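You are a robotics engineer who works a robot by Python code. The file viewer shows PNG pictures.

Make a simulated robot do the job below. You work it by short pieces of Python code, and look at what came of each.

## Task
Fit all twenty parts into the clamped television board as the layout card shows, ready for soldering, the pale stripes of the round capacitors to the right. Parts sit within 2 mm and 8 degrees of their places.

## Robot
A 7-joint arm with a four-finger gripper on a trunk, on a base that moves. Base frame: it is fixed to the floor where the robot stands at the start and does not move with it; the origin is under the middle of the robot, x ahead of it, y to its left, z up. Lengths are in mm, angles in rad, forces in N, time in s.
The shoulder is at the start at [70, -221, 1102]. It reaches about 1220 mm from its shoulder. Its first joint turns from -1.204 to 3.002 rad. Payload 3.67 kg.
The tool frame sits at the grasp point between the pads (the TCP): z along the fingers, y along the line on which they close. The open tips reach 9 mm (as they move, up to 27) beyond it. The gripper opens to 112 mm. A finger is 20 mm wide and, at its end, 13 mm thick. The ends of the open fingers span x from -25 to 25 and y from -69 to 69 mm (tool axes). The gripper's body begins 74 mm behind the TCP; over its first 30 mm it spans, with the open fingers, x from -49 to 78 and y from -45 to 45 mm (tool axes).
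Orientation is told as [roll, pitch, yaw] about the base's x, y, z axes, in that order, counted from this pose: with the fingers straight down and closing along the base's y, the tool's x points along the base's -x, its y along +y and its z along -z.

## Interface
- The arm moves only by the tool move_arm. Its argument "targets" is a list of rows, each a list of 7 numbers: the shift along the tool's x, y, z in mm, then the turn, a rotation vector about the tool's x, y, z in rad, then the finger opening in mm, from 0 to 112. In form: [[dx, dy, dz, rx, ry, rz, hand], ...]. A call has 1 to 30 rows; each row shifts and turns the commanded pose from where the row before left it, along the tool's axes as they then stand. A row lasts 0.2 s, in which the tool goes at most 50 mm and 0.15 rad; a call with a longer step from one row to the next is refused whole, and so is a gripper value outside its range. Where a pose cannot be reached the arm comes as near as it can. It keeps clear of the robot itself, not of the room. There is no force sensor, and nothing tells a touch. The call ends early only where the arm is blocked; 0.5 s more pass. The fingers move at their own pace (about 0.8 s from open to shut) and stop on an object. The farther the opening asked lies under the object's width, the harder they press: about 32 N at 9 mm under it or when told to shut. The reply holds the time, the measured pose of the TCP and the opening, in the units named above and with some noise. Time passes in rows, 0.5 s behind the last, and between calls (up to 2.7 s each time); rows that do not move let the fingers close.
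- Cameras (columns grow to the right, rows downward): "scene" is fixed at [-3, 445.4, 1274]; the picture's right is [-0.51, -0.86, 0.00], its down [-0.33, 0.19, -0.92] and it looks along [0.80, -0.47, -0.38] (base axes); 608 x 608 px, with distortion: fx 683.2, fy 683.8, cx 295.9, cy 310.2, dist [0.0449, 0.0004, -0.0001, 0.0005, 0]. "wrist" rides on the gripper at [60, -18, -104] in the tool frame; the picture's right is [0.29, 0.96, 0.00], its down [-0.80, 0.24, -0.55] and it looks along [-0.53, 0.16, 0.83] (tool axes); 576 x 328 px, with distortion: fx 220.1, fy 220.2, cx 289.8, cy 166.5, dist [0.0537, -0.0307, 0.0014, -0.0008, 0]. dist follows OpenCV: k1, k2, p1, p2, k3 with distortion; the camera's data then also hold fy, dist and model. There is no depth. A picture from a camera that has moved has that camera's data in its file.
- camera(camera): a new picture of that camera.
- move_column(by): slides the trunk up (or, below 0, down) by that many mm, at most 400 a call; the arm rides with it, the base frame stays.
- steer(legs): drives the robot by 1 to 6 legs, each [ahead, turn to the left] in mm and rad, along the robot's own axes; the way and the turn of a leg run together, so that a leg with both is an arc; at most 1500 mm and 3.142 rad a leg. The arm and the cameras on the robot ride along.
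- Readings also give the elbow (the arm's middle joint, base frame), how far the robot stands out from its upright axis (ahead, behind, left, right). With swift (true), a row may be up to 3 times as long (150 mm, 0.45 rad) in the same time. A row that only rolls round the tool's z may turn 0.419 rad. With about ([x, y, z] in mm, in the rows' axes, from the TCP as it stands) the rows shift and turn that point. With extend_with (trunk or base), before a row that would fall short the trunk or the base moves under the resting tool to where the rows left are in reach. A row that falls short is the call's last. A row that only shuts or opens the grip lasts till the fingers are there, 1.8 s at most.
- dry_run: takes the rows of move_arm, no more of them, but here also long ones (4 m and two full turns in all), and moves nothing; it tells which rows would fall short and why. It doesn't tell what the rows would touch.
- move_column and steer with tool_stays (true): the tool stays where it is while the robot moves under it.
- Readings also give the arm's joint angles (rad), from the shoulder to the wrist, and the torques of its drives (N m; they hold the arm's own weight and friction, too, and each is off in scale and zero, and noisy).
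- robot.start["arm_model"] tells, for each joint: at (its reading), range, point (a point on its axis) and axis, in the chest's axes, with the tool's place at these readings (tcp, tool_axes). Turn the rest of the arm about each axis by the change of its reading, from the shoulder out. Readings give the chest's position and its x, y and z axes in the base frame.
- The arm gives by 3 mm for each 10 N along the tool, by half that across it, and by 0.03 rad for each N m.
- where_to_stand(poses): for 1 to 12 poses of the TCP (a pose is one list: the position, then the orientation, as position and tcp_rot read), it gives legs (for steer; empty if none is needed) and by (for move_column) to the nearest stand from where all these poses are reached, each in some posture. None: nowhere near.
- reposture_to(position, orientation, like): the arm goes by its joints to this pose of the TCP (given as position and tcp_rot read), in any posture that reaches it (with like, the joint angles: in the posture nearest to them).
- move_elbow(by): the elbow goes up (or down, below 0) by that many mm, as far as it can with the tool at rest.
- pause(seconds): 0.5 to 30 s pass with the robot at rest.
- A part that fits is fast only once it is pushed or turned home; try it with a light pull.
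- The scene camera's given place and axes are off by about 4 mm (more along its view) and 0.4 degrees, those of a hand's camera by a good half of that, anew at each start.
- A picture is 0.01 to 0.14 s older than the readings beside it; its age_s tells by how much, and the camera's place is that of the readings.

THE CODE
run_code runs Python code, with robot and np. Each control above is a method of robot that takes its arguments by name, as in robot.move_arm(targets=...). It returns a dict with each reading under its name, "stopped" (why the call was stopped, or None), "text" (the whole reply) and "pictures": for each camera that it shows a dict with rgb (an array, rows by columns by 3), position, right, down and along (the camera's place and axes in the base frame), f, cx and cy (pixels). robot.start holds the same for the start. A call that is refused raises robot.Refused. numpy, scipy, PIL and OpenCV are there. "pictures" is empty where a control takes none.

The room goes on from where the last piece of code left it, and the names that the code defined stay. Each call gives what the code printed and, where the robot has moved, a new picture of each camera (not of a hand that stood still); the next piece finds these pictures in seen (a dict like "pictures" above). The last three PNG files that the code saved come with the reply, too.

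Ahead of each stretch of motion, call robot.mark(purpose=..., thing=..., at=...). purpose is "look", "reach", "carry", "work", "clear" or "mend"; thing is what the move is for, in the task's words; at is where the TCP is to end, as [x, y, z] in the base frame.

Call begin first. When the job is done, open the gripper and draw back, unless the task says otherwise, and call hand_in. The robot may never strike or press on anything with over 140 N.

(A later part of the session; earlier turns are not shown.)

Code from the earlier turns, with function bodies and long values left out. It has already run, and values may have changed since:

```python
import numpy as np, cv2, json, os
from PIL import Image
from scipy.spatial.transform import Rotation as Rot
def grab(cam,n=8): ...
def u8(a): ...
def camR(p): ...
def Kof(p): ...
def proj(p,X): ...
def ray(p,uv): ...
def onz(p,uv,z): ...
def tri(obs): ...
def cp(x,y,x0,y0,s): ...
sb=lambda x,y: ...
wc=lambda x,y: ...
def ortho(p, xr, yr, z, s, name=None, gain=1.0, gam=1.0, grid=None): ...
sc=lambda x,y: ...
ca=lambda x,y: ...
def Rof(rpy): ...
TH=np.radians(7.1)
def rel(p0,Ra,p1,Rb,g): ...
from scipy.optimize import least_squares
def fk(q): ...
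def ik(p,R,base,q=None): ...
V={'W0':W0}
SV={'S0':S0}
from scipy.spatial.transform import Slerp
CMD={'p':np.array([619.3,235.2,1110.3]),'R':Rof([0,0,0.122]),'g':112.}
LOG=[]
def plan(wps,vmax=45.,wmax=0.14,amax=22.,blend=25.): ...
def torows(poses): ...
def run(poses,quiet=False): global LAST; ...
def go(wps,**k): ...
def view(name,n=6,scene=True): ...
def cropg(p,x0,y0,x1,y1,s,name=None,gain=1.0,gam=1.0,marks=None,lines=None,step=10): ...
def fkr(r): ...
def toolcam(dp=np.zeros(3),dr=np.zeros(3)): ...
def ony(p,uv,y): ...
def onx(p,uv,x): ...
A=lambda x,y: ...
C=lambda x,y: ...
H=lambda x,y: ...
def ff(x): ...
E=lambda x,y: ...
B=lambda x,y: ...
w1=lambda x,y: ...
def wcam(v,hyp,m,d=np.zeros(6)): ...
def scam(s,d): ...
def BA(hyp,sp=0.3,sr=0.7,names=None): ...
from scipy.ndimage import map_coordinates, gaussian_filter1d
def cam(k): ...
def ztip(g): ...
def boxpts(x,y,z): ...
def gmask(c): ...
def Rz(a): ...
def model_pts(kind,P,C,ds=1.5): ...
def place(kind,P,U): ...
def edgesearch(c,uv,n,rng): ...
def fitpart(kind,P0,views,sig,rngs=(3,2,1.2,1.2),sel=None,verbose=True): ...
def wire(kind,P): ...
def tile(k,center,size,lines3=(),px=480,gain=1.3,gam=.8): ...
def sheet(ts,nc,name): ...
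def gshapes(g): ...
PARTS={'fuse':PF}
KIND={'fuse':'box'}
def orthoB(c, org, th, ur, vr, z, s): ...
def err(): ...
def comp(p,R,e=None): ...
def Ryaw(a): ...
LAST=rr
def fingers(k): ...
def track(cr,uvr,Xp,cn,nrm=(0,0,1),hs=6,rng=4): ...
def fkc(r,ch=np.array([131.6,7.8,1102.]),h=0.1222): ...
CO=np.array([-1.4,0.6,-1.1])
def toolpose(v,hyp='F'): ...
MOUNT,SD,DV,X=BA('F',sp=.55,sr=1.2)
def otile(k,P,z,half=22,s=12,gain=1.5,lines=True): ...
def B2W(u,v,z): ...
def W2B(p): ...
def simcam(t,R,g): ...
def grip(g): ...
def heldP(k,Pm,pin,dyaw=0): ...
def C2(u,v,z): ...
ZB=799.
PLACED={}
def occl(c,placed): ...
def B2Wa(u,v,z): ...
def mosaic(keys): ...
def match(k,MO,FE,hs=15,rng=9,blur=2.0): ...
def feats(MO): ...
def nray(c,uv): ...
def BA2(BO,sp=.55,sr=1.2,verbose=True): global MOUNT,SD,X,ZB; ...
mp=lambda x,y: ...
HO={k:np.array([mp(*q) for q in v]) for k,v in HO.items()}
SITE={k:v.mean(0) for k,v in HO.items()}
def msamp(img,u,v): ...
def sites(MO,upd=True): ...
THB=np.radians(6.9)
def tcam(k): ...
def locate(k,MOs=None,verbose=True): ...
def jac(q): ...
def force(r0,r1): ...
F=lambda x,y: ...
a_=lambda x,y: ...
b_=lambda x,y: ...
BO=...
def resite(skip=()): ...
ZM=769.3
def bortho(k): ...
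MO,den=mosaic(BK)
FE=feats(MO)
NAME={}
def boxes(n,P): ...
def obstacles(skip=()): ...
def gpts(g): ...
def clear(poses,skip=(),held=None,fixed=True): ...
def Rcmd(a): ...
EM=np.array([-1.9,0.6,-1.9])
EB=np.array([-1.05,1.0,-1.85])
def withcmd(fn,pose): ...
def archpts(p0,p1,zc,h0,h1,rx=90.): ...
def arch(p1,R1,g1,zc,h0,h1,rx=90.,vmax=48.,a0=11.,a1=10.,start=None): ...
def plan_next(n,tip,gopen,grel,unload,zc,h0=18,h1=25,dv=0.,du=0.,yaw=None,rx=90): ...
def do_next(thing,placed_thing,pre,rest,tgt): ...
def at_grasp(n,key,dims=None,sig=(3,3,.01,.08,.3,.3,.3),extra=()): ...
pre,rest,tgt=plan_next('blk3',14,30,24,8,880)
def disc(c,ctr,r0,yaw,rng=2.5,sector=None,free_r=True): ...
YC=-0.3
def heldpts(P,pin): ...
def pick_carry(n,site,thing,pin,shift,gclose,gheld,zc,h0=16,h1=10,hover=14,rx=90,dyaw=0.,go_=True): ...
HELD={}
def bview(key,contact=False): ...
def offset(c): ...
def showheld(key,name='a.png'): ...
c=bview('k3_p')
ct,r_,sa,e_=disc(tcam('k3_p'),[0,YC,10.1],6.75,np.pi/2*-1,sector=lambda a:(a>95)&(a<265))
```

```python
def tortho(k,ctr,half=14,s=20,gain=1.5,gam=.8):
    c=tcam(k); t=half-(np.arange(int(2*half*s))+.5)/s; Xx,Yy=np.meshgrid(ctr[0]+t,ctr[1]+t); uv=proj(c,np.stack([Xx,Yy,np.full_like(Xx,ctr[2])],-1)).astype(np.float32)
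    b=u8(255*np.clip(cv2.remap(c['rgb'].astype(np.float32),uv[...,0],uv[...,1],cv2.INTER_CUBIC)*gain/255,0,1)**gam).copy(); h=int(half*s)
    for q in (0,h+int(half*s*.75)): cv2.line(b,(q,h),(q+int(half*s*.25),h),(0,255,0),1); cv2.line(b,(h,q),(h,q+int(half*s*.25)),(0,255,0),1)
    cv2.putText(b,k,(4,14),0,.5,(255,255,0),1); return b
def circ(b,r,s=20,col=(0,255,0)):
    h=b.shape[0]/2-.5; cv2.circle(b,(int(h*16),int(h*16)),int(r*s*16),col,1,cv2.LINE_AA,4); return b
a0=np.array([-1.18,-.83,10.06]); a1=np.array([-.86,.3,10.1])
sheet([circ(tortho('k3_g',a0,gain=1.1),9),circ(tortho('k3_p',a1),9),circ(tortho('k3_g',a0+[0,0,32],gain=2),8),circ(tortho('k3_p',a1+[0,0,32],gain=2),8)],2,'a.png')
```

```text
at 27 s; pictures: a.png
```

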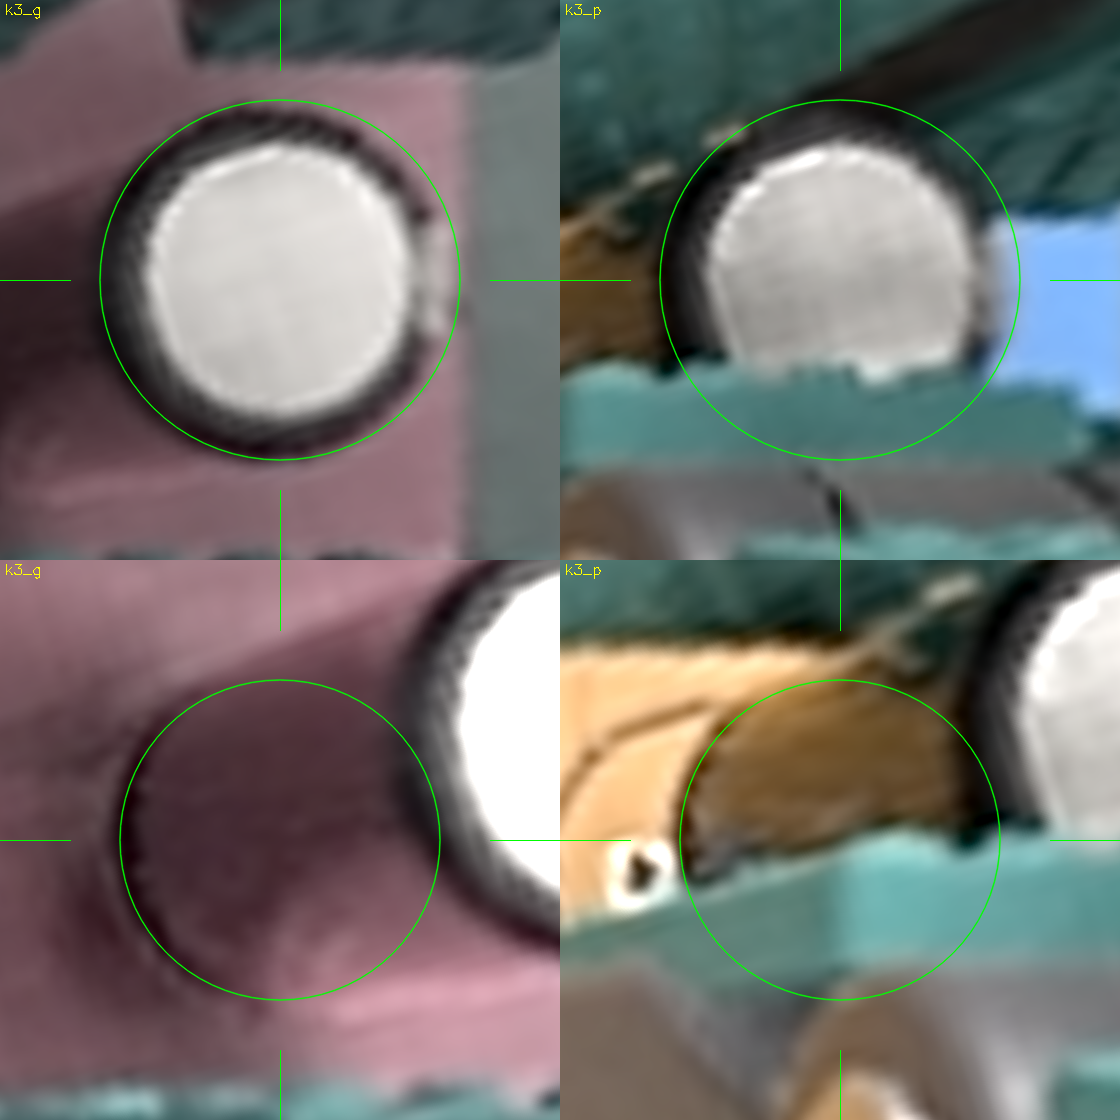

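```python
def insert(key,press=6.,first=4.,dyaw=0.):
    c=cam(key+'_p'); off=offset(c); rf=LAST; R_=Rz(dyaw)@CMD['R']; p0=CMD['p']-Rz(TH)@[off[0],off[1],0]; g=CMD['g']; seat=c['t']-Rz(TH)@off
    robot.mark(purpose='carry',thing=HELD['thing'],at=seat.tolist())
    dz=off[2]-first; run([(p0-[0,0,dz*f],R_,g) for f in (.25,.7,1.)],quiet=True)
    c=bview(key+'_e',True); o=offset(c); F=force(rf,LAST)[0]; print('entered: offset',o,'force',F)
    if o[2]>first+1.8 or F[2]>7: print('NOT IN - stopping'); return False
    HELD['rf']=rf; return press_home(key,seat[2],press)
def press_home(key,zseat,press=6.):
    p0=CMD['p'].copy(); dz=p0[2]-(zseat-press); R_=CMD['R'].copy(); g=CMD['g']
    robot.mark(purpose='work',thing=HELD['thing'],at=[float(p0[0]+EB[0]),float(p0[1]+EB[1]),float(zseat)])
    run([(p0-[0,0,dz*f],R_,g) for f in (.4,.78,1.)],quiet=True)
    c=bview(key+'_s',True); o=offset(c); F=force(HELD['rf'],LAST)[0]; print('pressed: offset',o,'force',F,'grip',LAST['grip_width'])
    HELD['unload']=float(c['t'][2]-CMD['p'][2]+1.0); return o[2]<.9
def placed():
    P=HELD['P']; PLACED[HELD['site']]=np.r_[B2W(*SITE[HELD['site']],ZB),THB,P[4:]]
HELD['pin']=np.array([-.86,.3,42.1]); print(offset(cam('k3_p')))
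ok=insert('k3'); print(ok)
print(disc(tcam('k3_s' if 'k3_s' in V else 'k3_e'),[-.86,.3,10.1],6.75,-np.pi/2,sector=lambda a:(a>95)&(a<265)))
showheld('k3_s' if 'k3_s' in V else 'k3_e')
```

```text
[ 0.03 -0.87 14.92]
k3_e n 43 rms px 0.28 corr [-0.17 -0.59 -0.03  0.67 -0.61  0.45] true-cmd [-0.99  1.23  0.11] rot [-0.53  4.41 -0.22]
entered: offset [0.48 0.23 5.04] force [-1.25 -0.01  1.48]
k3_s n 44 rms px 0.29 corr [ 0.07  0.11  0.02  0.46 -0.49  0.75] true-cmd [-1.23  1.1   5.36] rot [-2.21 -0.33 -0.66]
pressed: offset [ 0.41  0.04 -0.64] force [-0.74 -2.79 15.56] grip 14.4
True
(array([-0.85,  0.32, 10.1 ]), np.float64(6.6803923065960555), np.float64(2.8203505401974627), np.float64(0.05094454072326915))
at 29 s; pictures: scene, wrist, a.png
```

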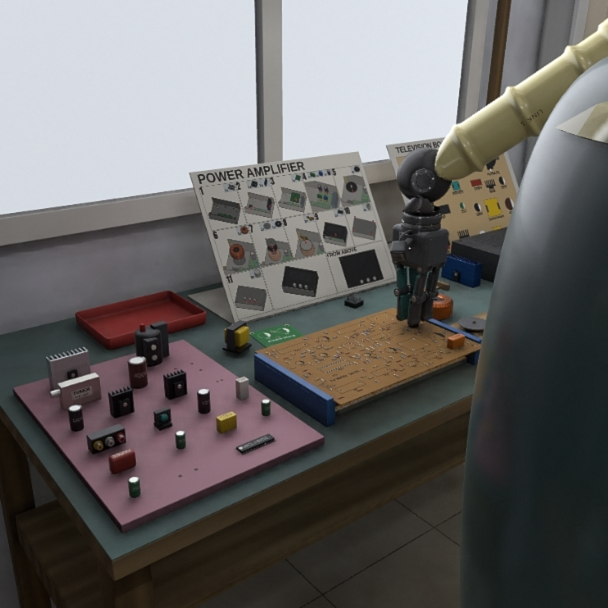

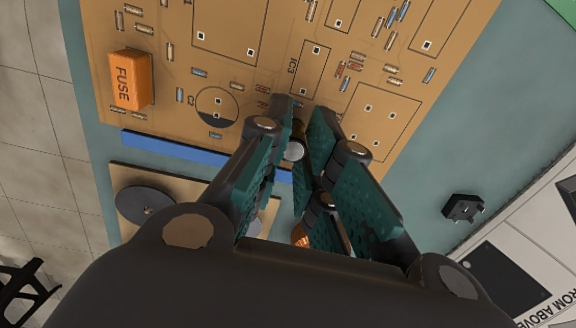

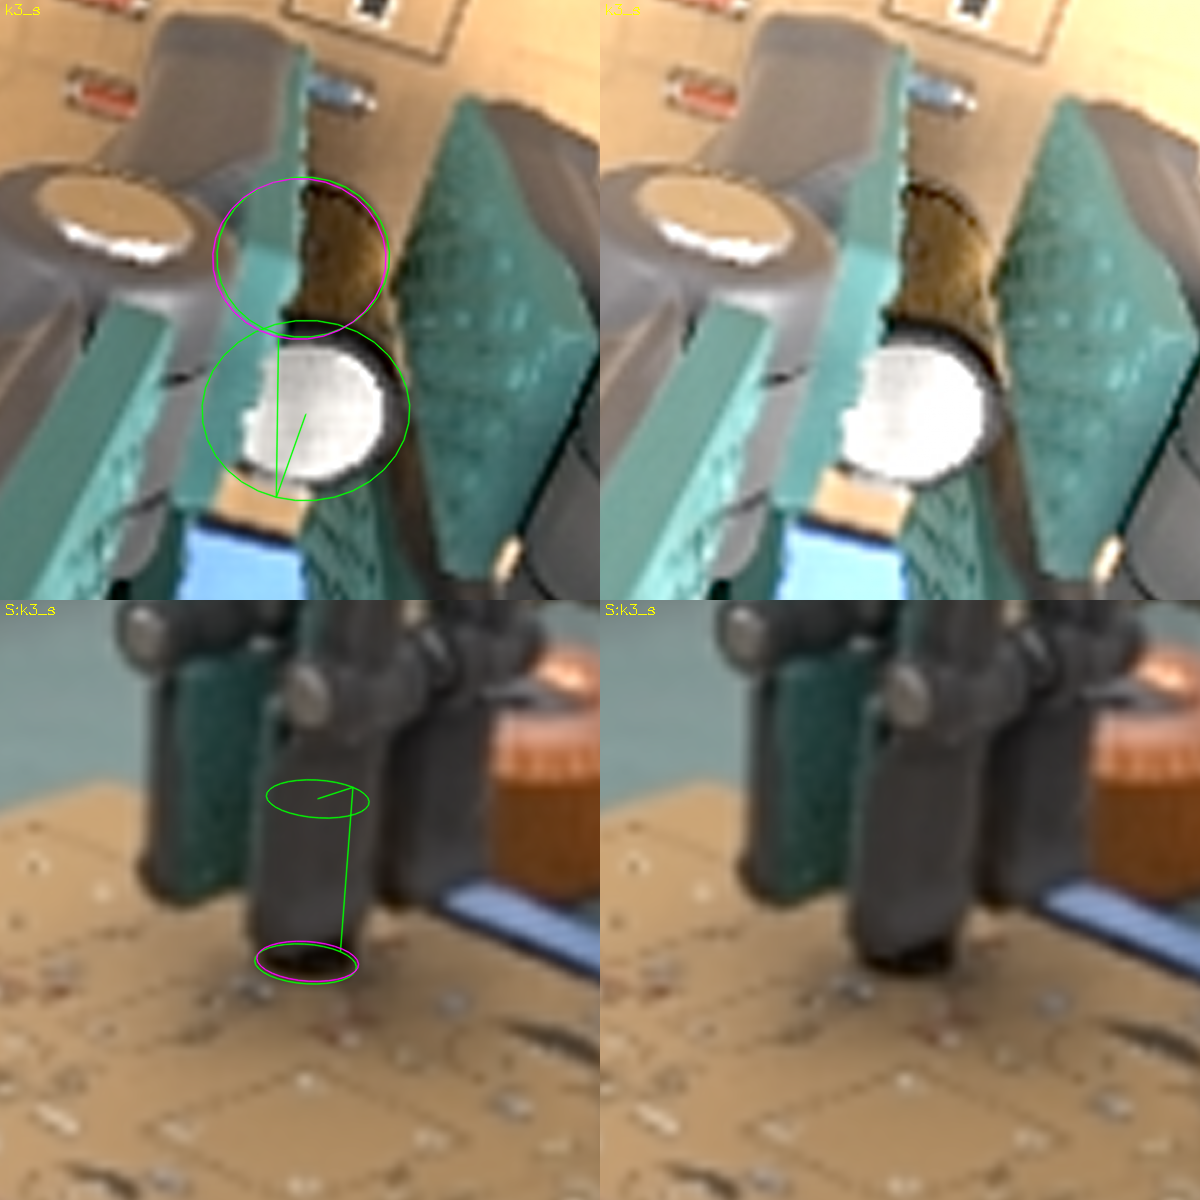

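```python
placed()
BK=['b1','b2','b3','fu_p','fu_s2','k3_p','k3_s','k3_g','W1','W0','S:S0']; V['k3_g']['placed']=['fuse']
def remap(it=1,skip=()):
    global MO,FE,BO,den
    for _ in range(it):
        MO,den=mosaic(BK); FE=feats(MO); BO={k:match(k,MO,FE,blur=3. if k in('W0','W1','S:S0') else 2.) for k in BK}; BA2(BO)
    MO,den=mosaic(BK); FE=feats(MO); resite(skip)
    for s_ in PLACED: PLACED[s_][:3]=B2W(*SITE[s_],ZB)
HO['brown']=np.array([[-27.6,-133.2],[-27.6,-143.2]]); SITE['brown']=HO['brown'].mean(0)
remap(2); print(SITE['brown'])
Image.fromarray(u8(cv2.resize(MO[:,560:],None,fx=2,fy=2,interpolation=cv2.INTER_CUBIC)*[190,145,85])).save('b.png')
print('fuse vs site'); Pf=fitpart('box',PLACED['fuse'],['k3_p','k3_s'],[2,2,.05,.05,.5,.5,1]); print(W2B(Pf[:3])-[*SITE['fuse'],ZB])
pre,rest,tgt=plan_next('brown',22,41,25,HELD['unload'],890,h0=24,h1=28)
do_next('brown 400V capacitor','black 160V capacitor',pre,rest,tgt)
def can_grasp(n,key,r0):
    view(key); c=cam(key); P=PARTS[n]; ct,r_,sa,e_=disc(c,P[:3]+[0,0,P[6]],r0,THB); pt=c['Rt'].T@(ct-c['t'])
    print('lid r %.2f stripe %.1f err %.2f'%(r_,sa,e_),'vs map',ct[:2]-P[:2],'top in tool',pt,'true-cmd',c['t']-CMD['p'])
    hf=P[4]/2+5; s=300/hf
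    sheet([circ(tortho(key,pt,half=hf,s=s,gain=1.1),P[4]/2,s),circ(tortho(key,pt+[0,0,P[6]],half=hf,s=s,gain=2),P[4]/2-1,s)],2,'a.png'); return pt
ZM=769.6
for P in PARTS.values():
    if P[2]>768: P[2]=ZM
pt=can_grasp('brown','br_g',10.3)
```

```text
n 966 rms 0.49 mount [ 0.98 -1.87  1.1   0.9  -5.12  1.28] +- [0.21 0.18 0.57 0.83 0.94 0.88] tips [ 8.96 26.17] scene [ 0.19 -6.05  0.5  -4.97 -1.72 -2.73] ZB 797.45 +- 0.62
n 954 rms 0.49 mount [ 0.99 -1.86  1.09  0.9  -5.17  1.34] +- [0.21 0.18 0.57 0.83 0.94 0.88] tips [ 8.96 26.16] scene [ 0.34 -5.88  0.27 -5.14 -1.82 -2.92] ZB 797.45 +- 0.62
tuner [ 0.09 -0.11] [-0.02 -0.13] | C22 [ 0.02 -0.11] [0.05 0.04] | wide [ 0.03 -0.07] [-0.04  0.06] | fly [ 0.02 -0.11] [0.03 0.03] | C11 [ 0.13 -0.06] [ 0.05 -0.09] | C12 [ 0.08 -0.06] [-0.03  0.11] | driver [ 0.03 -0.08] [0.07 0.03] | red [ 0.   -0.03] [0.1  0.08] | IC3 [ 0.01 -0.06] [0.03 0.08] | C23 [-0.07 -0.1 ] [0.08 0.08] | C13 [ 0.05 -0.07] [0.1  0.19] | C21 [ 0.03 -0.04] [-0.08  0.03] | trafo [-0.05 -0.03] [0.06 0.09] | brown [-0.23 -0.07] [-0.02  0.19] | jacks [ 0.26 -0.01] [ 0.16 -0.03] | IC2 [ 0.08 -0.  ] [0.07 0.09] | white [ 0.04 -0.03] [-0.01 -0.07] | yellow [-0.11 -0.02] [0.08 0.07] | fuse [-0.14 -0.07] [0.03 0.02] | chip [ 0.1  -0.03]  | 
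[ -27.83 -138.27]
fuse vs site
  xyz [ 733.47 -296.44  797.44] yaw 7.1 dims [11.44 28.93 18.01] rms 0.46 n [100, 100]
[ 0.53  0.77 -0.  ]
16 rows; clearances {'fly': 2.1, 'C23': 3.5, 'brown': 6.2}
released, opening 25.3
t 32.9 rows 16 pos [916.8, 174.1, 820.4] err [-1.23  0.13  1.36] rot err mrad [ 4.34 -0.74 -0.13] grip 40.6 stopped None
lid r 10.00 stripe 0.3 err 0.05 vs map [-0.78  0.45] top in tool [ 0.26 -0.84  6.58] true-cmd [-1.83  0.88  0.15]
at 33 s; pictures: scene, wrist, b.png, a.png
```

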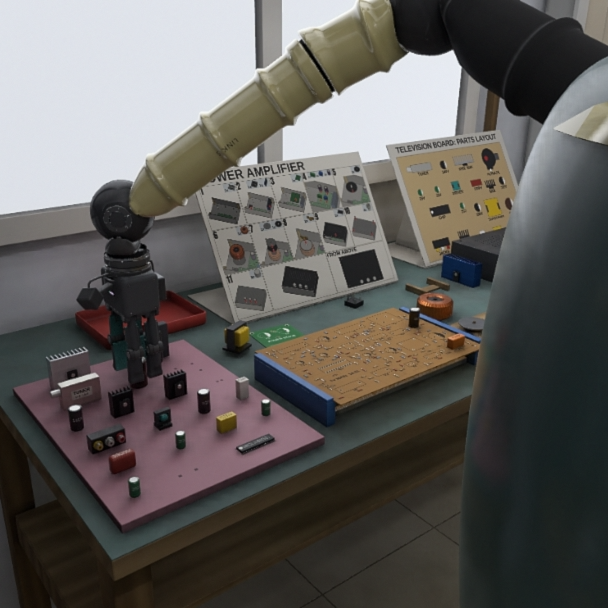

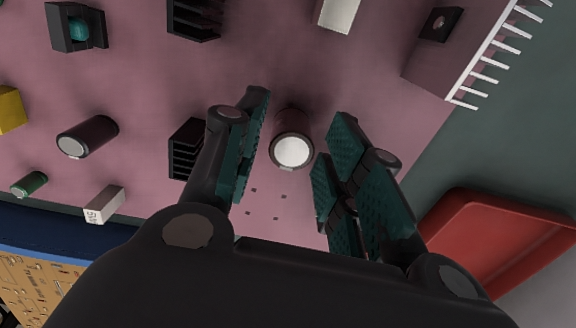

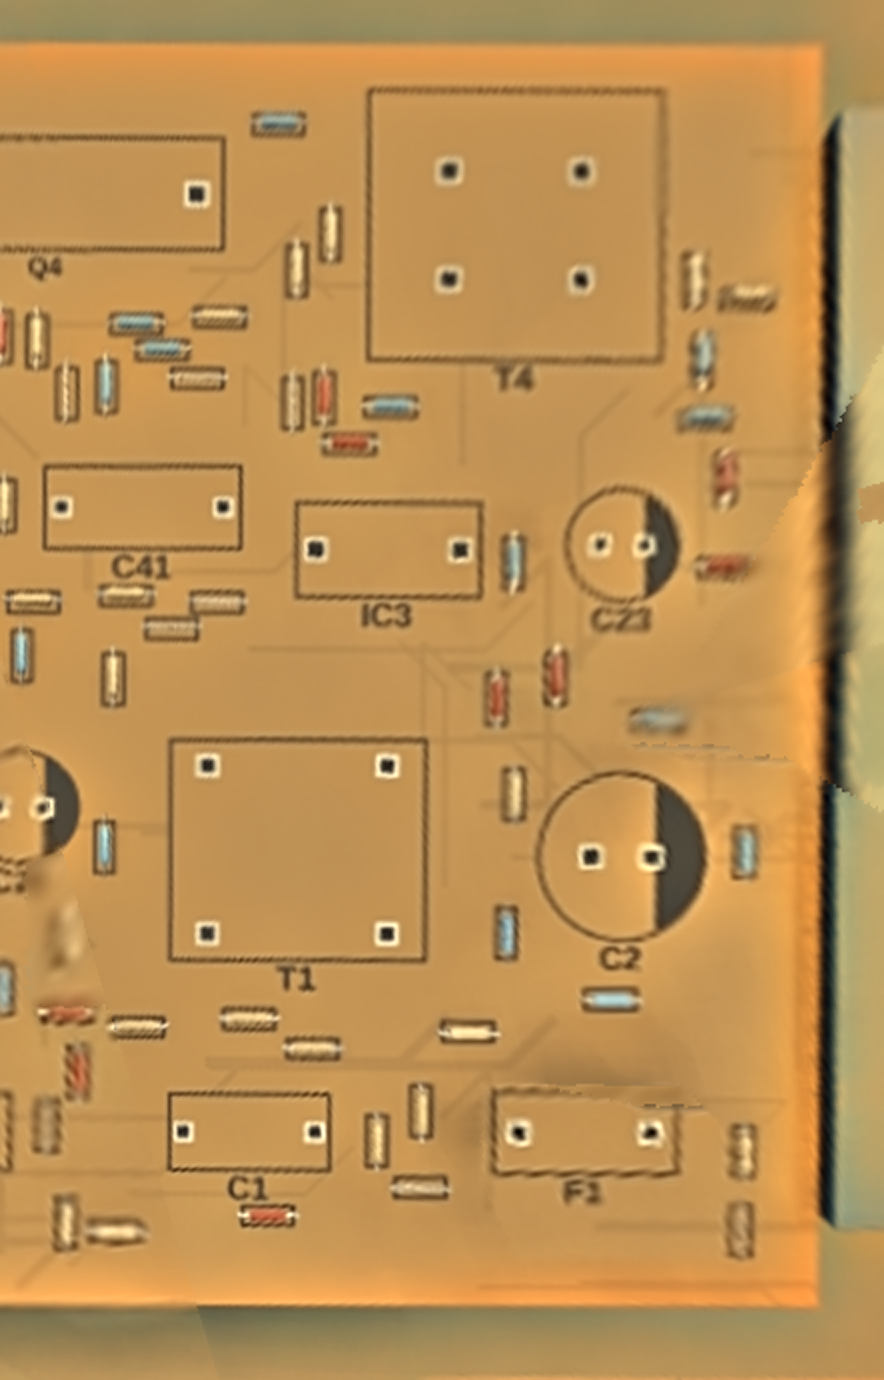

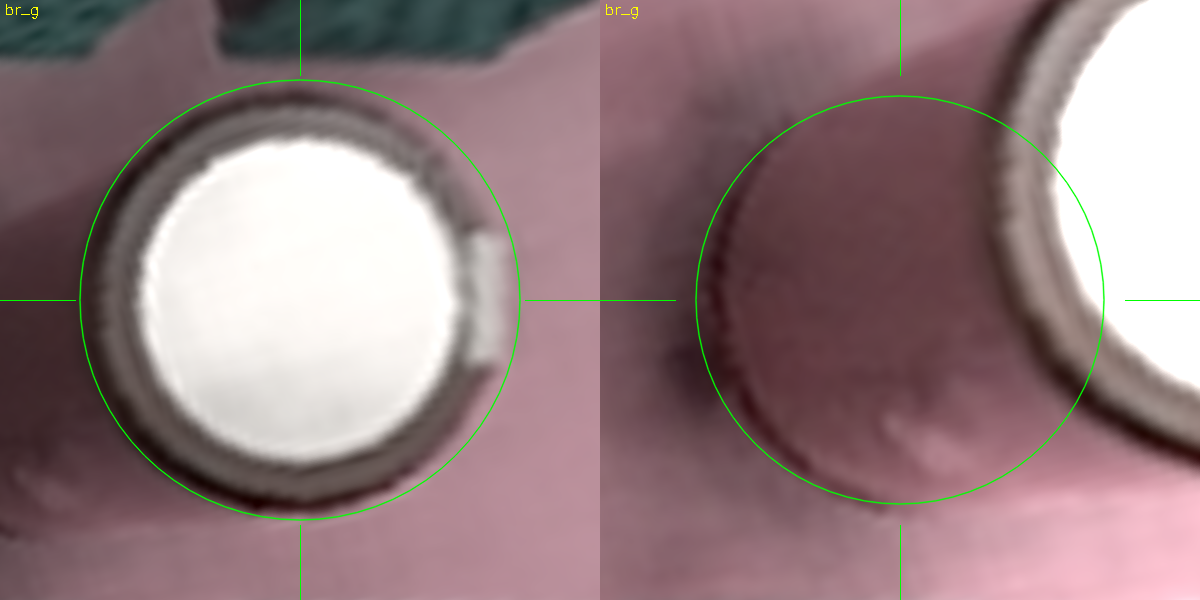

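```python
PARTS['brown'][4:]=[27,27,42]; PARTS['fly'][4:6]=[38,38]
def sdiff(k1,k2,name):
    d=np.abs(SV[k1]['rgb']-SV[k2]['rgb']).max(2)[290:540,0:490]; Image.fromarray(u8(cv2.resize(d*6,None,fx=2.5,fy=2.5))).save(name)
VC=np.array([-.8,.2])
def can_pick(n,site,thing,pt,gheld,zc,**k):
    P=PARTS[n]; pick_carry(n,site,thing,np.array([*VC,pt[2]+P[6]]),pt[:2]-VC,max(0,gheld-12),gheld,zc,**k)
def can_check(key,r0):
    c=bview(key+'_p'); P=HELD['P']; top=HELD['pin']-[0,0,P[6]]
    ct,r_,sa,e_=disc(tcam(key+'_p'),top,r0,-np.pi/2,sector=lambda a:(a>95)&(a<265)); print('in hand',ct,'r %.2f stripe %.1f err %.2f'%(r_,sa,e_))
    HELD['pin'][:2]=ct[:2]; print('offset',offset(c)); hf=P[4]/2+5; s=300/hf; Ph=heldP(key+'_p',P,HELD['pin']); Pt=np.r_[B2W(*SITE[HELD['site']],ZB),THB,P[4:]]; L=wire('cyl',Ph)+[(wire('cyl',Pt)[0],(255,0,255))]
    sheet([circ(tortho(key+'_p',ct,half=hf,s=s,gain=1.4),P[4]/2,s),circ(tortho(key+'_p',ct+[0,0,P[6]],half=hf,s=s,gain=1.6),P[4]/2-1,s),tile(key+'_p',Ph[:3]+[0,0,10],70,L,px=600,gain=1.8),tile('S:'+key+'_p',Ph[:3]+[0,0,10],110,L,px=600)],2,'a.png')
pt=np.array([-.29,-.68,7.58])
can_pick('brown','brown','brown 400V capacitor',pt,25,903,h0=22,h1=16,go_=False)
```

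```text
17 rows; clearances {'mat': -0.2, 'board': 6.7, 'fly': 11.5}
at 33 s; pictures: none, as the robot has not moved
```

```python
can_pick('brown','brown','brown 400V capacitor',pt,25,903,h0=22,h1=16)
can_check('br',10.1); sdiff('k3_p','br_p','b.png')
```

```text
17 rows; clearances {'mat': -0.2, 'board': 6.7, 'fly': 11.5}
closed 25.4
t 37.3 rows 17 pos [777.9, -298.4, 862.2] err [-2.33 -0.52 -0.68] rot err mrad [-1.21  3.63 -1.14] grip 25.4 stopped None
br_p n 60 rms px 0.09 corr [ 0.05  0.4   0.19 -0.03 -1.11 -0.3 ] true-cmd [-1.93  0.61 -0.26] rot [-3.55  1.59 -2.31]
in hand [-1.03  0.25  7.58] r 10.05 stripe 1.2 err 0.05
offset [-0.98 -0.67 15.6 ]
at 37 s; pictures: scene, wrist, a.png, b.png
```

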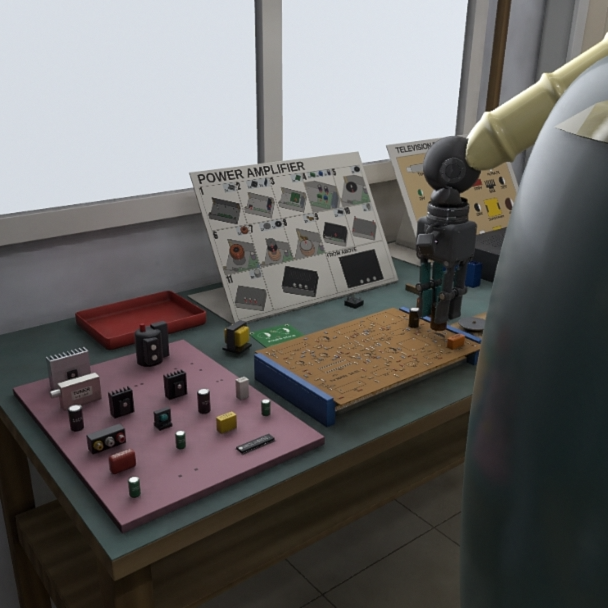

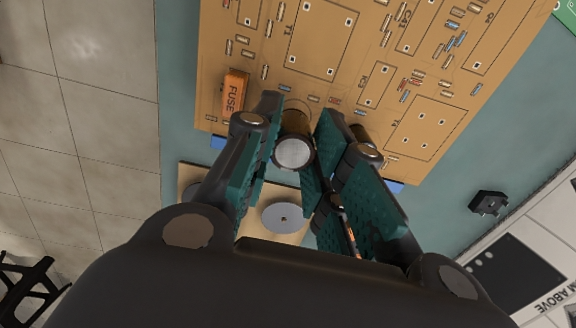

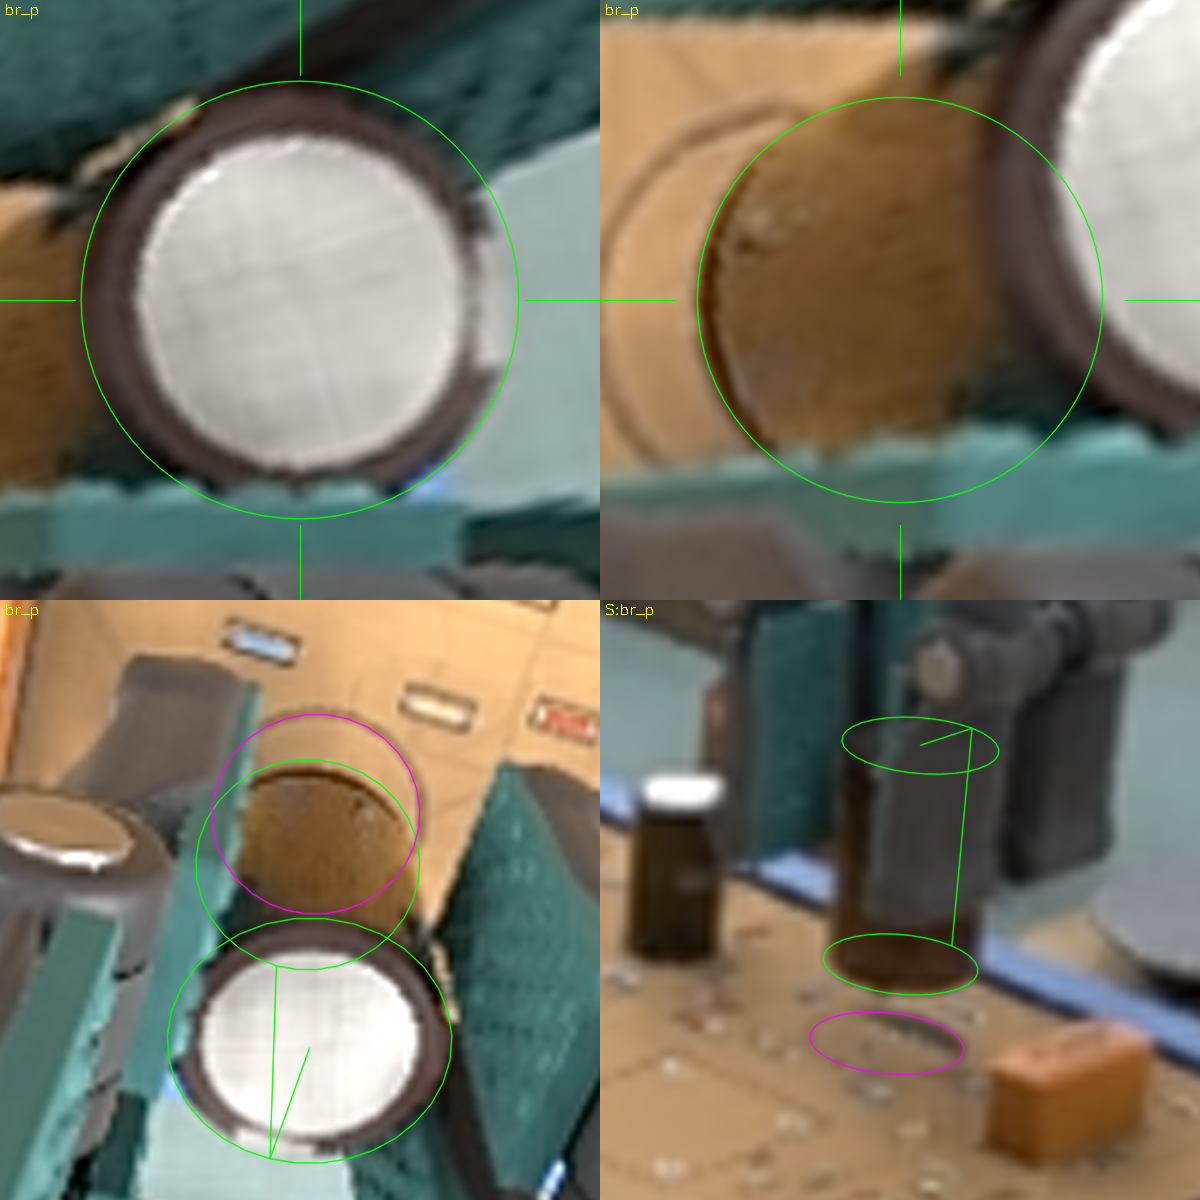

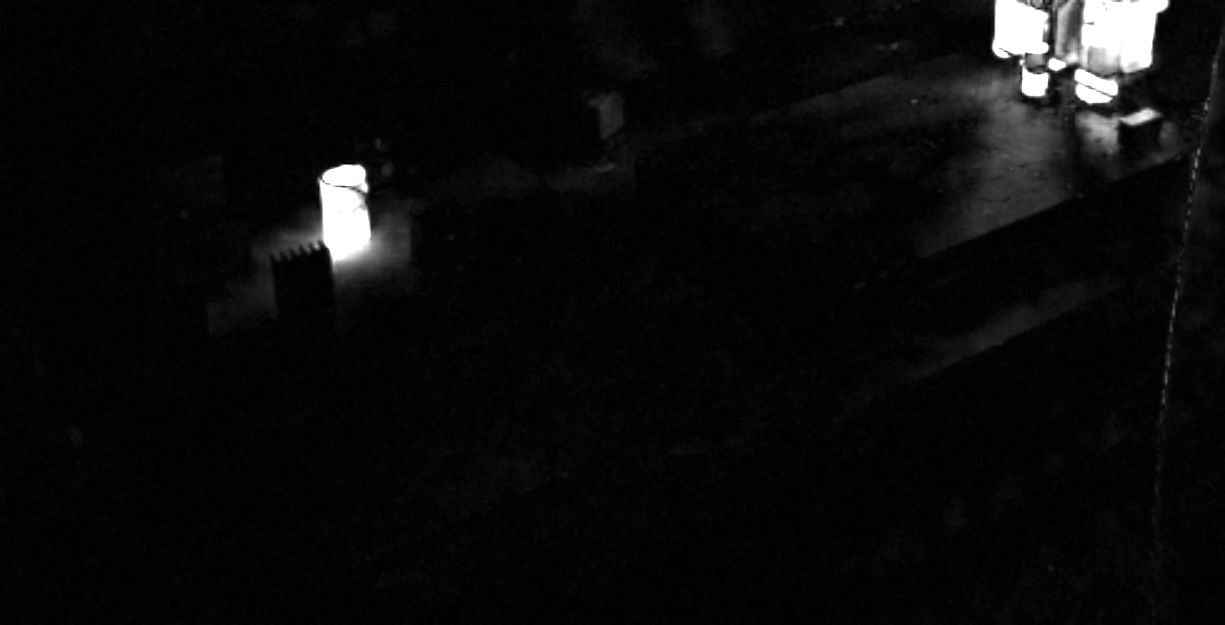

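```python
EM=np.array([-2.1,1.1,-.6]); EB=np.array([-1.5,.8,-.9])
def nxt(n,thing,tip,gopen,grel,zc,minc=4.,**k):
    P=PARTS[n]; yaw=k.pop('yaw',THB); tgt=P[:3]+Rz(yaw)@[k.pop('du',0),k.pop('dv',0),tip+ztip(gopen)]
    p1=CMD['p']+[0,0,HELD['unload']]; pre=[(p1,CMD['R'],CMD['g']),(p1,CMD['R'],float(grel))]
    rest=arch(tgt-EM,Rcmd(yaw),gopen,zc,k.pop('h0',20),k.pop('h1',25),start=pre[-1],**k)
    cl=withcmd(lambda:clear(rest),pre[-1]); print(len(rest),'rows; clearances',cl)
    if any(d<(minc if m not in(n,HELD['site'],'board','mat') else -.5 if m in('board','mat') else 2.) for m,d in cl.items()): print('TOO CLOSE, not moving'); return False
    do_next(thing,HELD['thing'],pre,rest,tgt); return True
PARTS['yellow'][4:]=[12,26,21]
ok=insert('br'); print(ok)
if ok:
    placed()
    if nxt('yellow','yellow 275V capacitor',7,26,36,892,h0=24): Pg,pin=at_grasp('yellow','ye_g',extra=())
```

```text
br_e n 60 rms px 0.11 corr [ 0.33 -0.35 -0.12  0.14 -0.    0.58] true-cmd [-1.68  0.7   1.32] rot [-4.31 -3.38 -1.91]
entered: offset [ 0.51 -0.    5.58] force [2.36 0.3  4.21]
br_s n 60 rms px 0.11 corr [ 0.17 -0.46  0.4   0.   -0.08 -0.13] true-cmd [-1.71  0.93  6.43] rot [-5.28 -2.94 -1.97]
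pressed: offset [0.47 0.18 0.43] force [-2.48 -3.15 20.14] grip 25.4
True
15 rows; clearances {'brown': 4.1, 'yellow': 6.2, 'mat': 6.4, 'C23': 11.5, 'fuse': 11.8}
released, opening 36.0
t 43.5 rows 15 pos [734.3, 110.9, 805.4] err [-2.57 -0.07  1.57] rot err mrad [ 0.37 -1.22 -2.13] grip 25.3 stopped None
  xyz [734.59 112.72 769.6 ] yaw 10.1 dims [11.24 25.09 21.09] rms 0.57 n [97]
moved vs map [-0.17  0.66 -0.  ] in tool [ 0.94  0.11 34.54] yaw vs tool 3.5 true-cmd [-2.36  0.83  0.31]
at 43 s; pictures: scene, wrist, a.png
```

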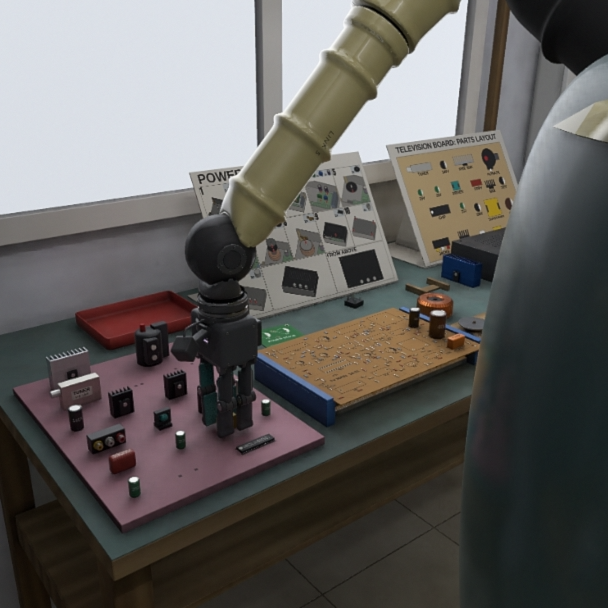

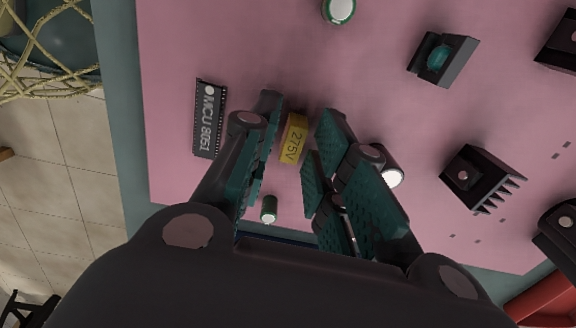

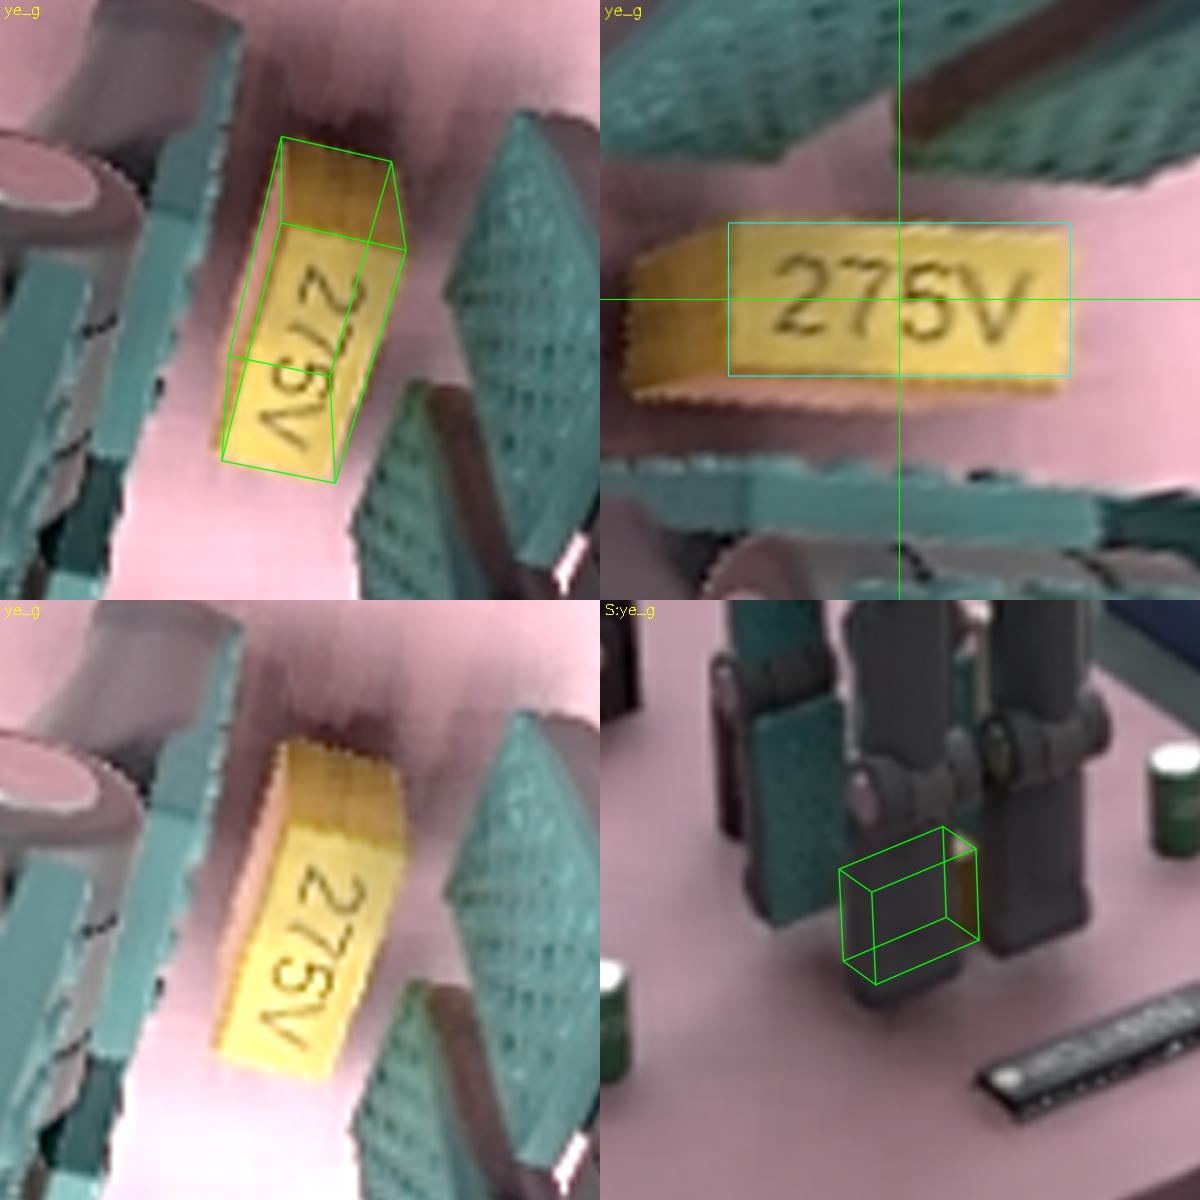

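```python
def inhand(kg,kp,top,hs=5,rng=4,offs=((0,1.5),)):
    out=[]
    for o in offs:
        Xq=top+[o[0],o[1],0]; u0=proj(tcam(kg),Xq); uv,q=track(tcam(kg),u0,Xq,tcam(kp),hs=hs,rng=rng); d=onz(tcam(kp),uv,top[2])-Xq; print('  shift',o,d[:2],'q %.2f'%q); out.append(d)
    return np.array(out)
def rect(b,d,l,s,col=(0,255,255)):
    h=b.shape[0]/2-.5; cv2.rectangle(b,(int(h-l/2*s),int(h-d/2*s)),(int(h+l/2*s),int(h+d/2*s)),col,1); return b
def box_show(key,topg):
    P=HELD['P']; c=cam(key+'_p'); top=HELD['pin']-[0,0,P[6]]; hf=P[5]/2+8; s=480/(2*hf); Ph=heldP(key+'_p',P,HELD['pin']); Pt=np.r_[B2W(*SITE[HELD['site']],ZB),THB,P[4:]]; L=wire('box',Ph)+[(wire('box',Pt)[0],(255,0,255))]
    f=lambda k,q,g:cv2.resize(rect(tortho(k,q,half=hf,s=s,gain=g),P[4],P[5],s),(480,480))
    sheet([f(key+'_g',topg,1.6),f(key+'_p',top,1.8),tile(key+'_p',Ph[:3]+[0,0,8],max(60,P[5]*1.7),L,px=480,gain=1.8),f(key+'_g',topg+[0,0,P[6]],2),f(key+'_p',top+[0,0,P[6]],1.8),tile('S:'+key+'_p',Ph[:3]+[0,0,10],110,L,px=480)],3,'a.png'); print('offset',offset(c))
PARTS['yellow'][4:]=[12,26,21.3]
pin=np.array([.85,.11,34.54]); topg=pin-[0,0,21.3]
pick_carry('yellow','yellow','yellow 275V capacitor',pin,(0,0),2,12.5,872,h0=18)
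c=bview('ye_p'); d=inhand('ye_g','ye_p',topg,hs=4,offs=((-4,2),(3,2),(-1,2)))
HELD['pin'][:2]+=np.median(d,0)[:2]; box_show('ye',topg)
```

```text
14 rows; clearances {'mat': -0.8, 'board': 5.8}
closed 12.1
t 47.3 rows 14 pos [727.1, -242.4, 845.4] err [-0.72  0.97 -1.49] rot err mrad [ 0.14  0.77 -2.13] grip 12.1 stopped None
ye_p n 126 rms px 0.22 corr [-0.2   0.8  -0.05  1.29  0.58  0.3 ] true-cmd [-1.55  2.09 -1.57] rot [-0.41 -0.35 -3.87]
  shift (-4, 2) [ 0.07 -0.07] q 0.77
  shift (3, 2) [ 0.01 -0.03] q 0.90
  shift (-1, 2) [ 0.02 -0.09] q 0.92
offset [ 0.06  1.29 13.33]
at 47 s; pictures: scene, wrist, a.png
```

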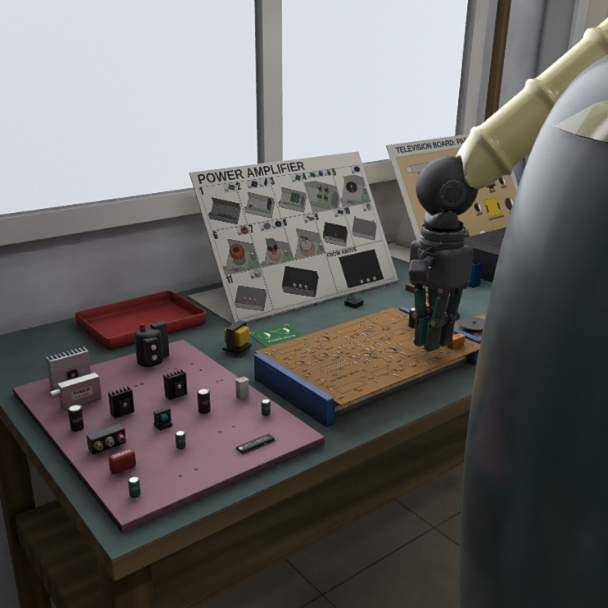

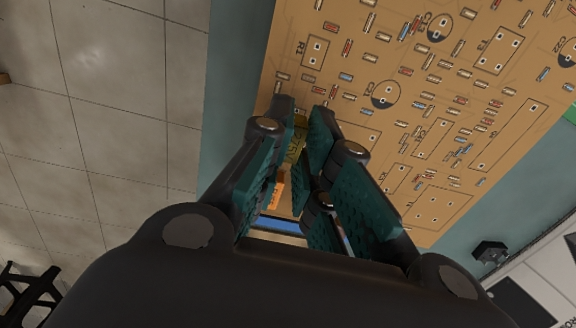

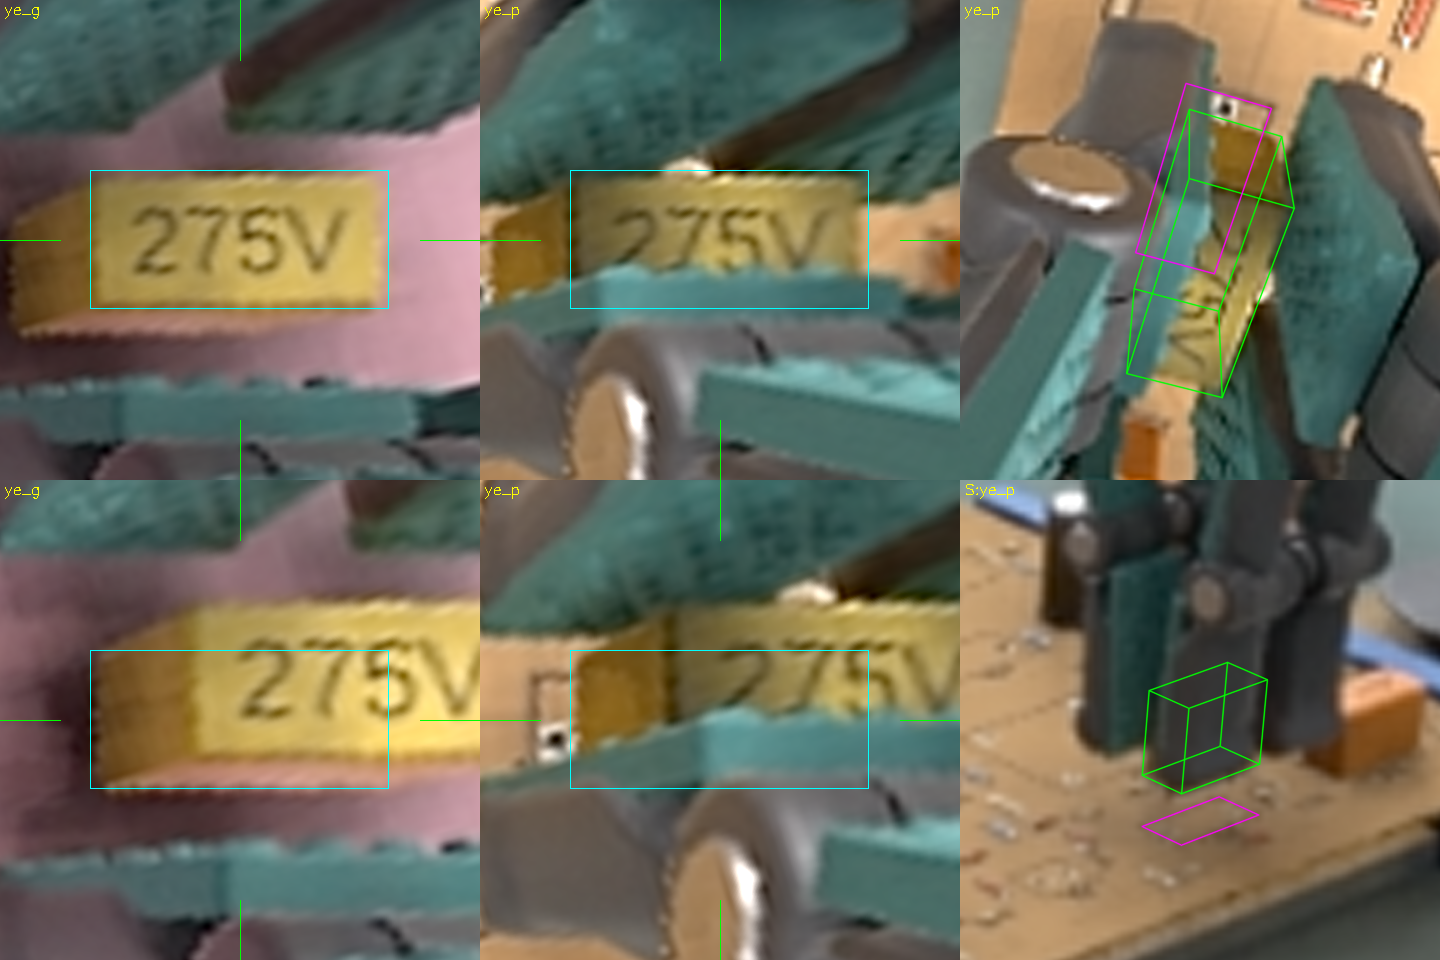

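```python
HELD['pin'][0]+=.1
PARTS['red'][4:]=[13,32,24]
def box_grasp(n,key,sig=(3,3,.01,.003,.3,.3,.3),extra=(),yaw=None,sel=None):
    view(key); c=cam(key); P=PARTS[n].copy(); P[3]=THB if yaw is None else yaw
    Q=fitpart('box',P,[key]+list(extra),sig,rngs=(4,2.5,1.5,1.2),sel=sel); pin=c['Rt'].T@(Q[:3]-c['t']); print('vs map',Q[:2]-P[:2],'in tool',pin,'true-cmd',c['t']-CMD['p'])
    grasp_show(n,key,pin); return pin
def grasp_show(n,key,pin,g=(1.6,2.)):
    P=PARTS[n]; hf=max(P[5],P[4])/2+8; s=700/(2*hf); f=lambda q,g:cv2.resize(rect(tortho(key,q,half=hf,s=s,gain=g),P[4],P[5],s),(700,700)); Ph=heldP(key,P,pin)
    sheet([f(pin-[0,0,P[6]],g[0]),f(pin,g[1]),tile(key,Ph[:3]+[0,0,P[6]/2],max(60,P[5]*1.7),wire('box',Ph),px=700,gain=2),tile('S:'+key,Ph[:3]+[0,0,P[6]/2],120,wire('box',Ph),px=700)],2,'a.png')
ok=insert('ye'); print(ok)
if ok:
    placed()
    if nxt('red','red 1600V capacitor',8,27,22,872,h0=18,h1=20): pin=box_grasp('red','re_g')
```

```text
ye_e n 123 rms px 0.22 corr [-0.    0.39 -0.07  1.42  0.37 -0.15] true-cmd [-1.39  0.8   0.8 ] rot [ 0.01 -0.48 -3.98]
entered: offset [ 0.01 -1.29  6.38] force [0.71 0.65 5.02]
NOT IN - stopping
False
at 48 s; pictures: scene, wrist
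```

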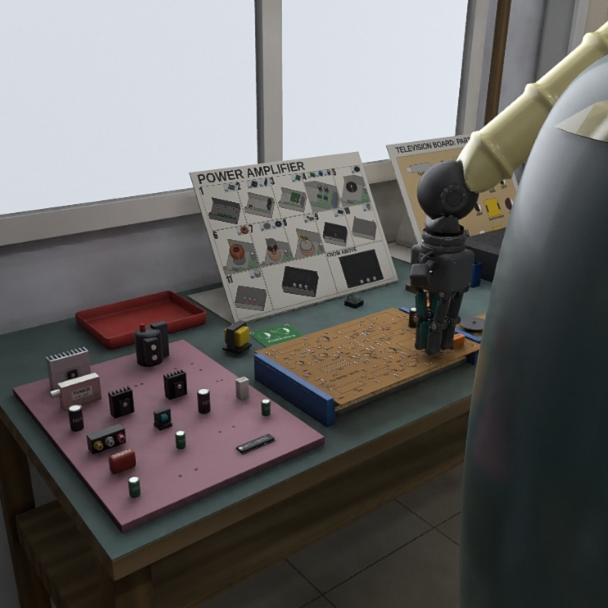

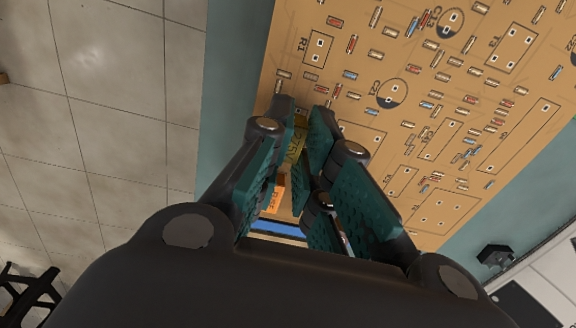

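```python
rf=LOG[-2]['r']; HELD['rf']=rf
robot.mark(purpose='mend',thing=HELD['thing'],at=(cam('ye_e')['t']+Rz(TH)@[0,1.3,-2]).tolist())
p0=CMD['p']+Rz(TH)@[0,1.45,0]; run([(p0+[0,0,1.6],CMD['R'],2.),(p0,CMD['R'],2.)],quiet=True)
c=bview('ye_e2',True); o=offset(c); print(o,force(rf,LAST)[0])
```

```text
ye_e2 n 123 rms px 0.23 corr [ 0.4  -0.78  0.13  0.9   0.35 -0.98] true-cmd [-1.46  0.18  0.94] rot [-3.22 -3.29 -4.18]
[-0.05 -0.57  6.51] [ 4.03 -2.09  2.34]
at 49 s; pictures: scene, wrist
```

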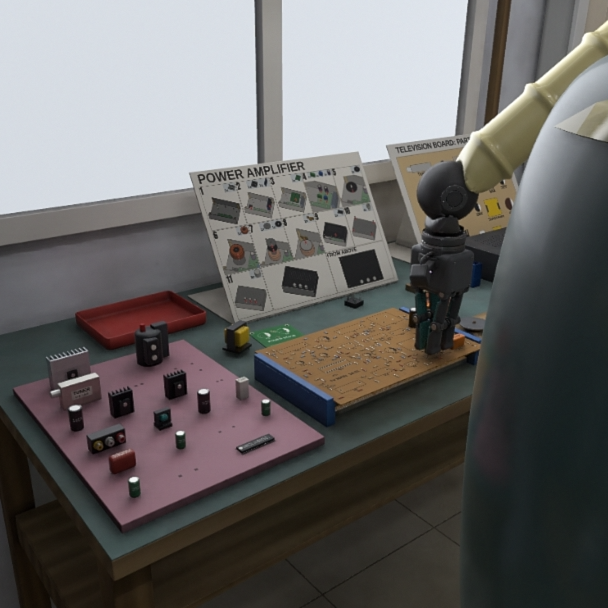

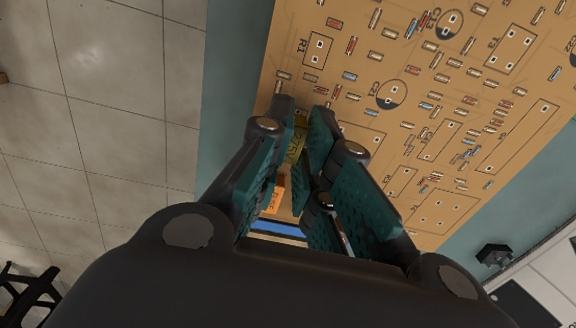

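```python
p0=CMD['p']+Rz(TH)@[0.1,0.85,0]; run([(p0,CMD['R'],2.)],quiet=True)
c=bview('ye_e3',True); o=offset(c); print(o,force(rf,LAST)[0])
d=inhand('ye_p','ye_e3',topg,hs=4,offs=((-4,2),(3,2),(-1,2))); showheld('ye_e3')
```

```text
ye_e3 n 123 rms px 0.24 corr [ 0.34  0.64 -0.4   0.24  1.25 -0.77] true-cmd [-1.6   0.66  0.14] rot [-1.33 -3.15 -3.2 ]
[-0.04  0.85  5.71] [ 3.61 -0.79  2.12]
  shift (-4, 2) [-0.    0.01] q 0.99
  shift (3, 2) [-0.    0.01] q 0.99
  shift (-1, 2) [0. 0.] q 0.99
at 49 s; pictures: scene, wrist, a.png
```

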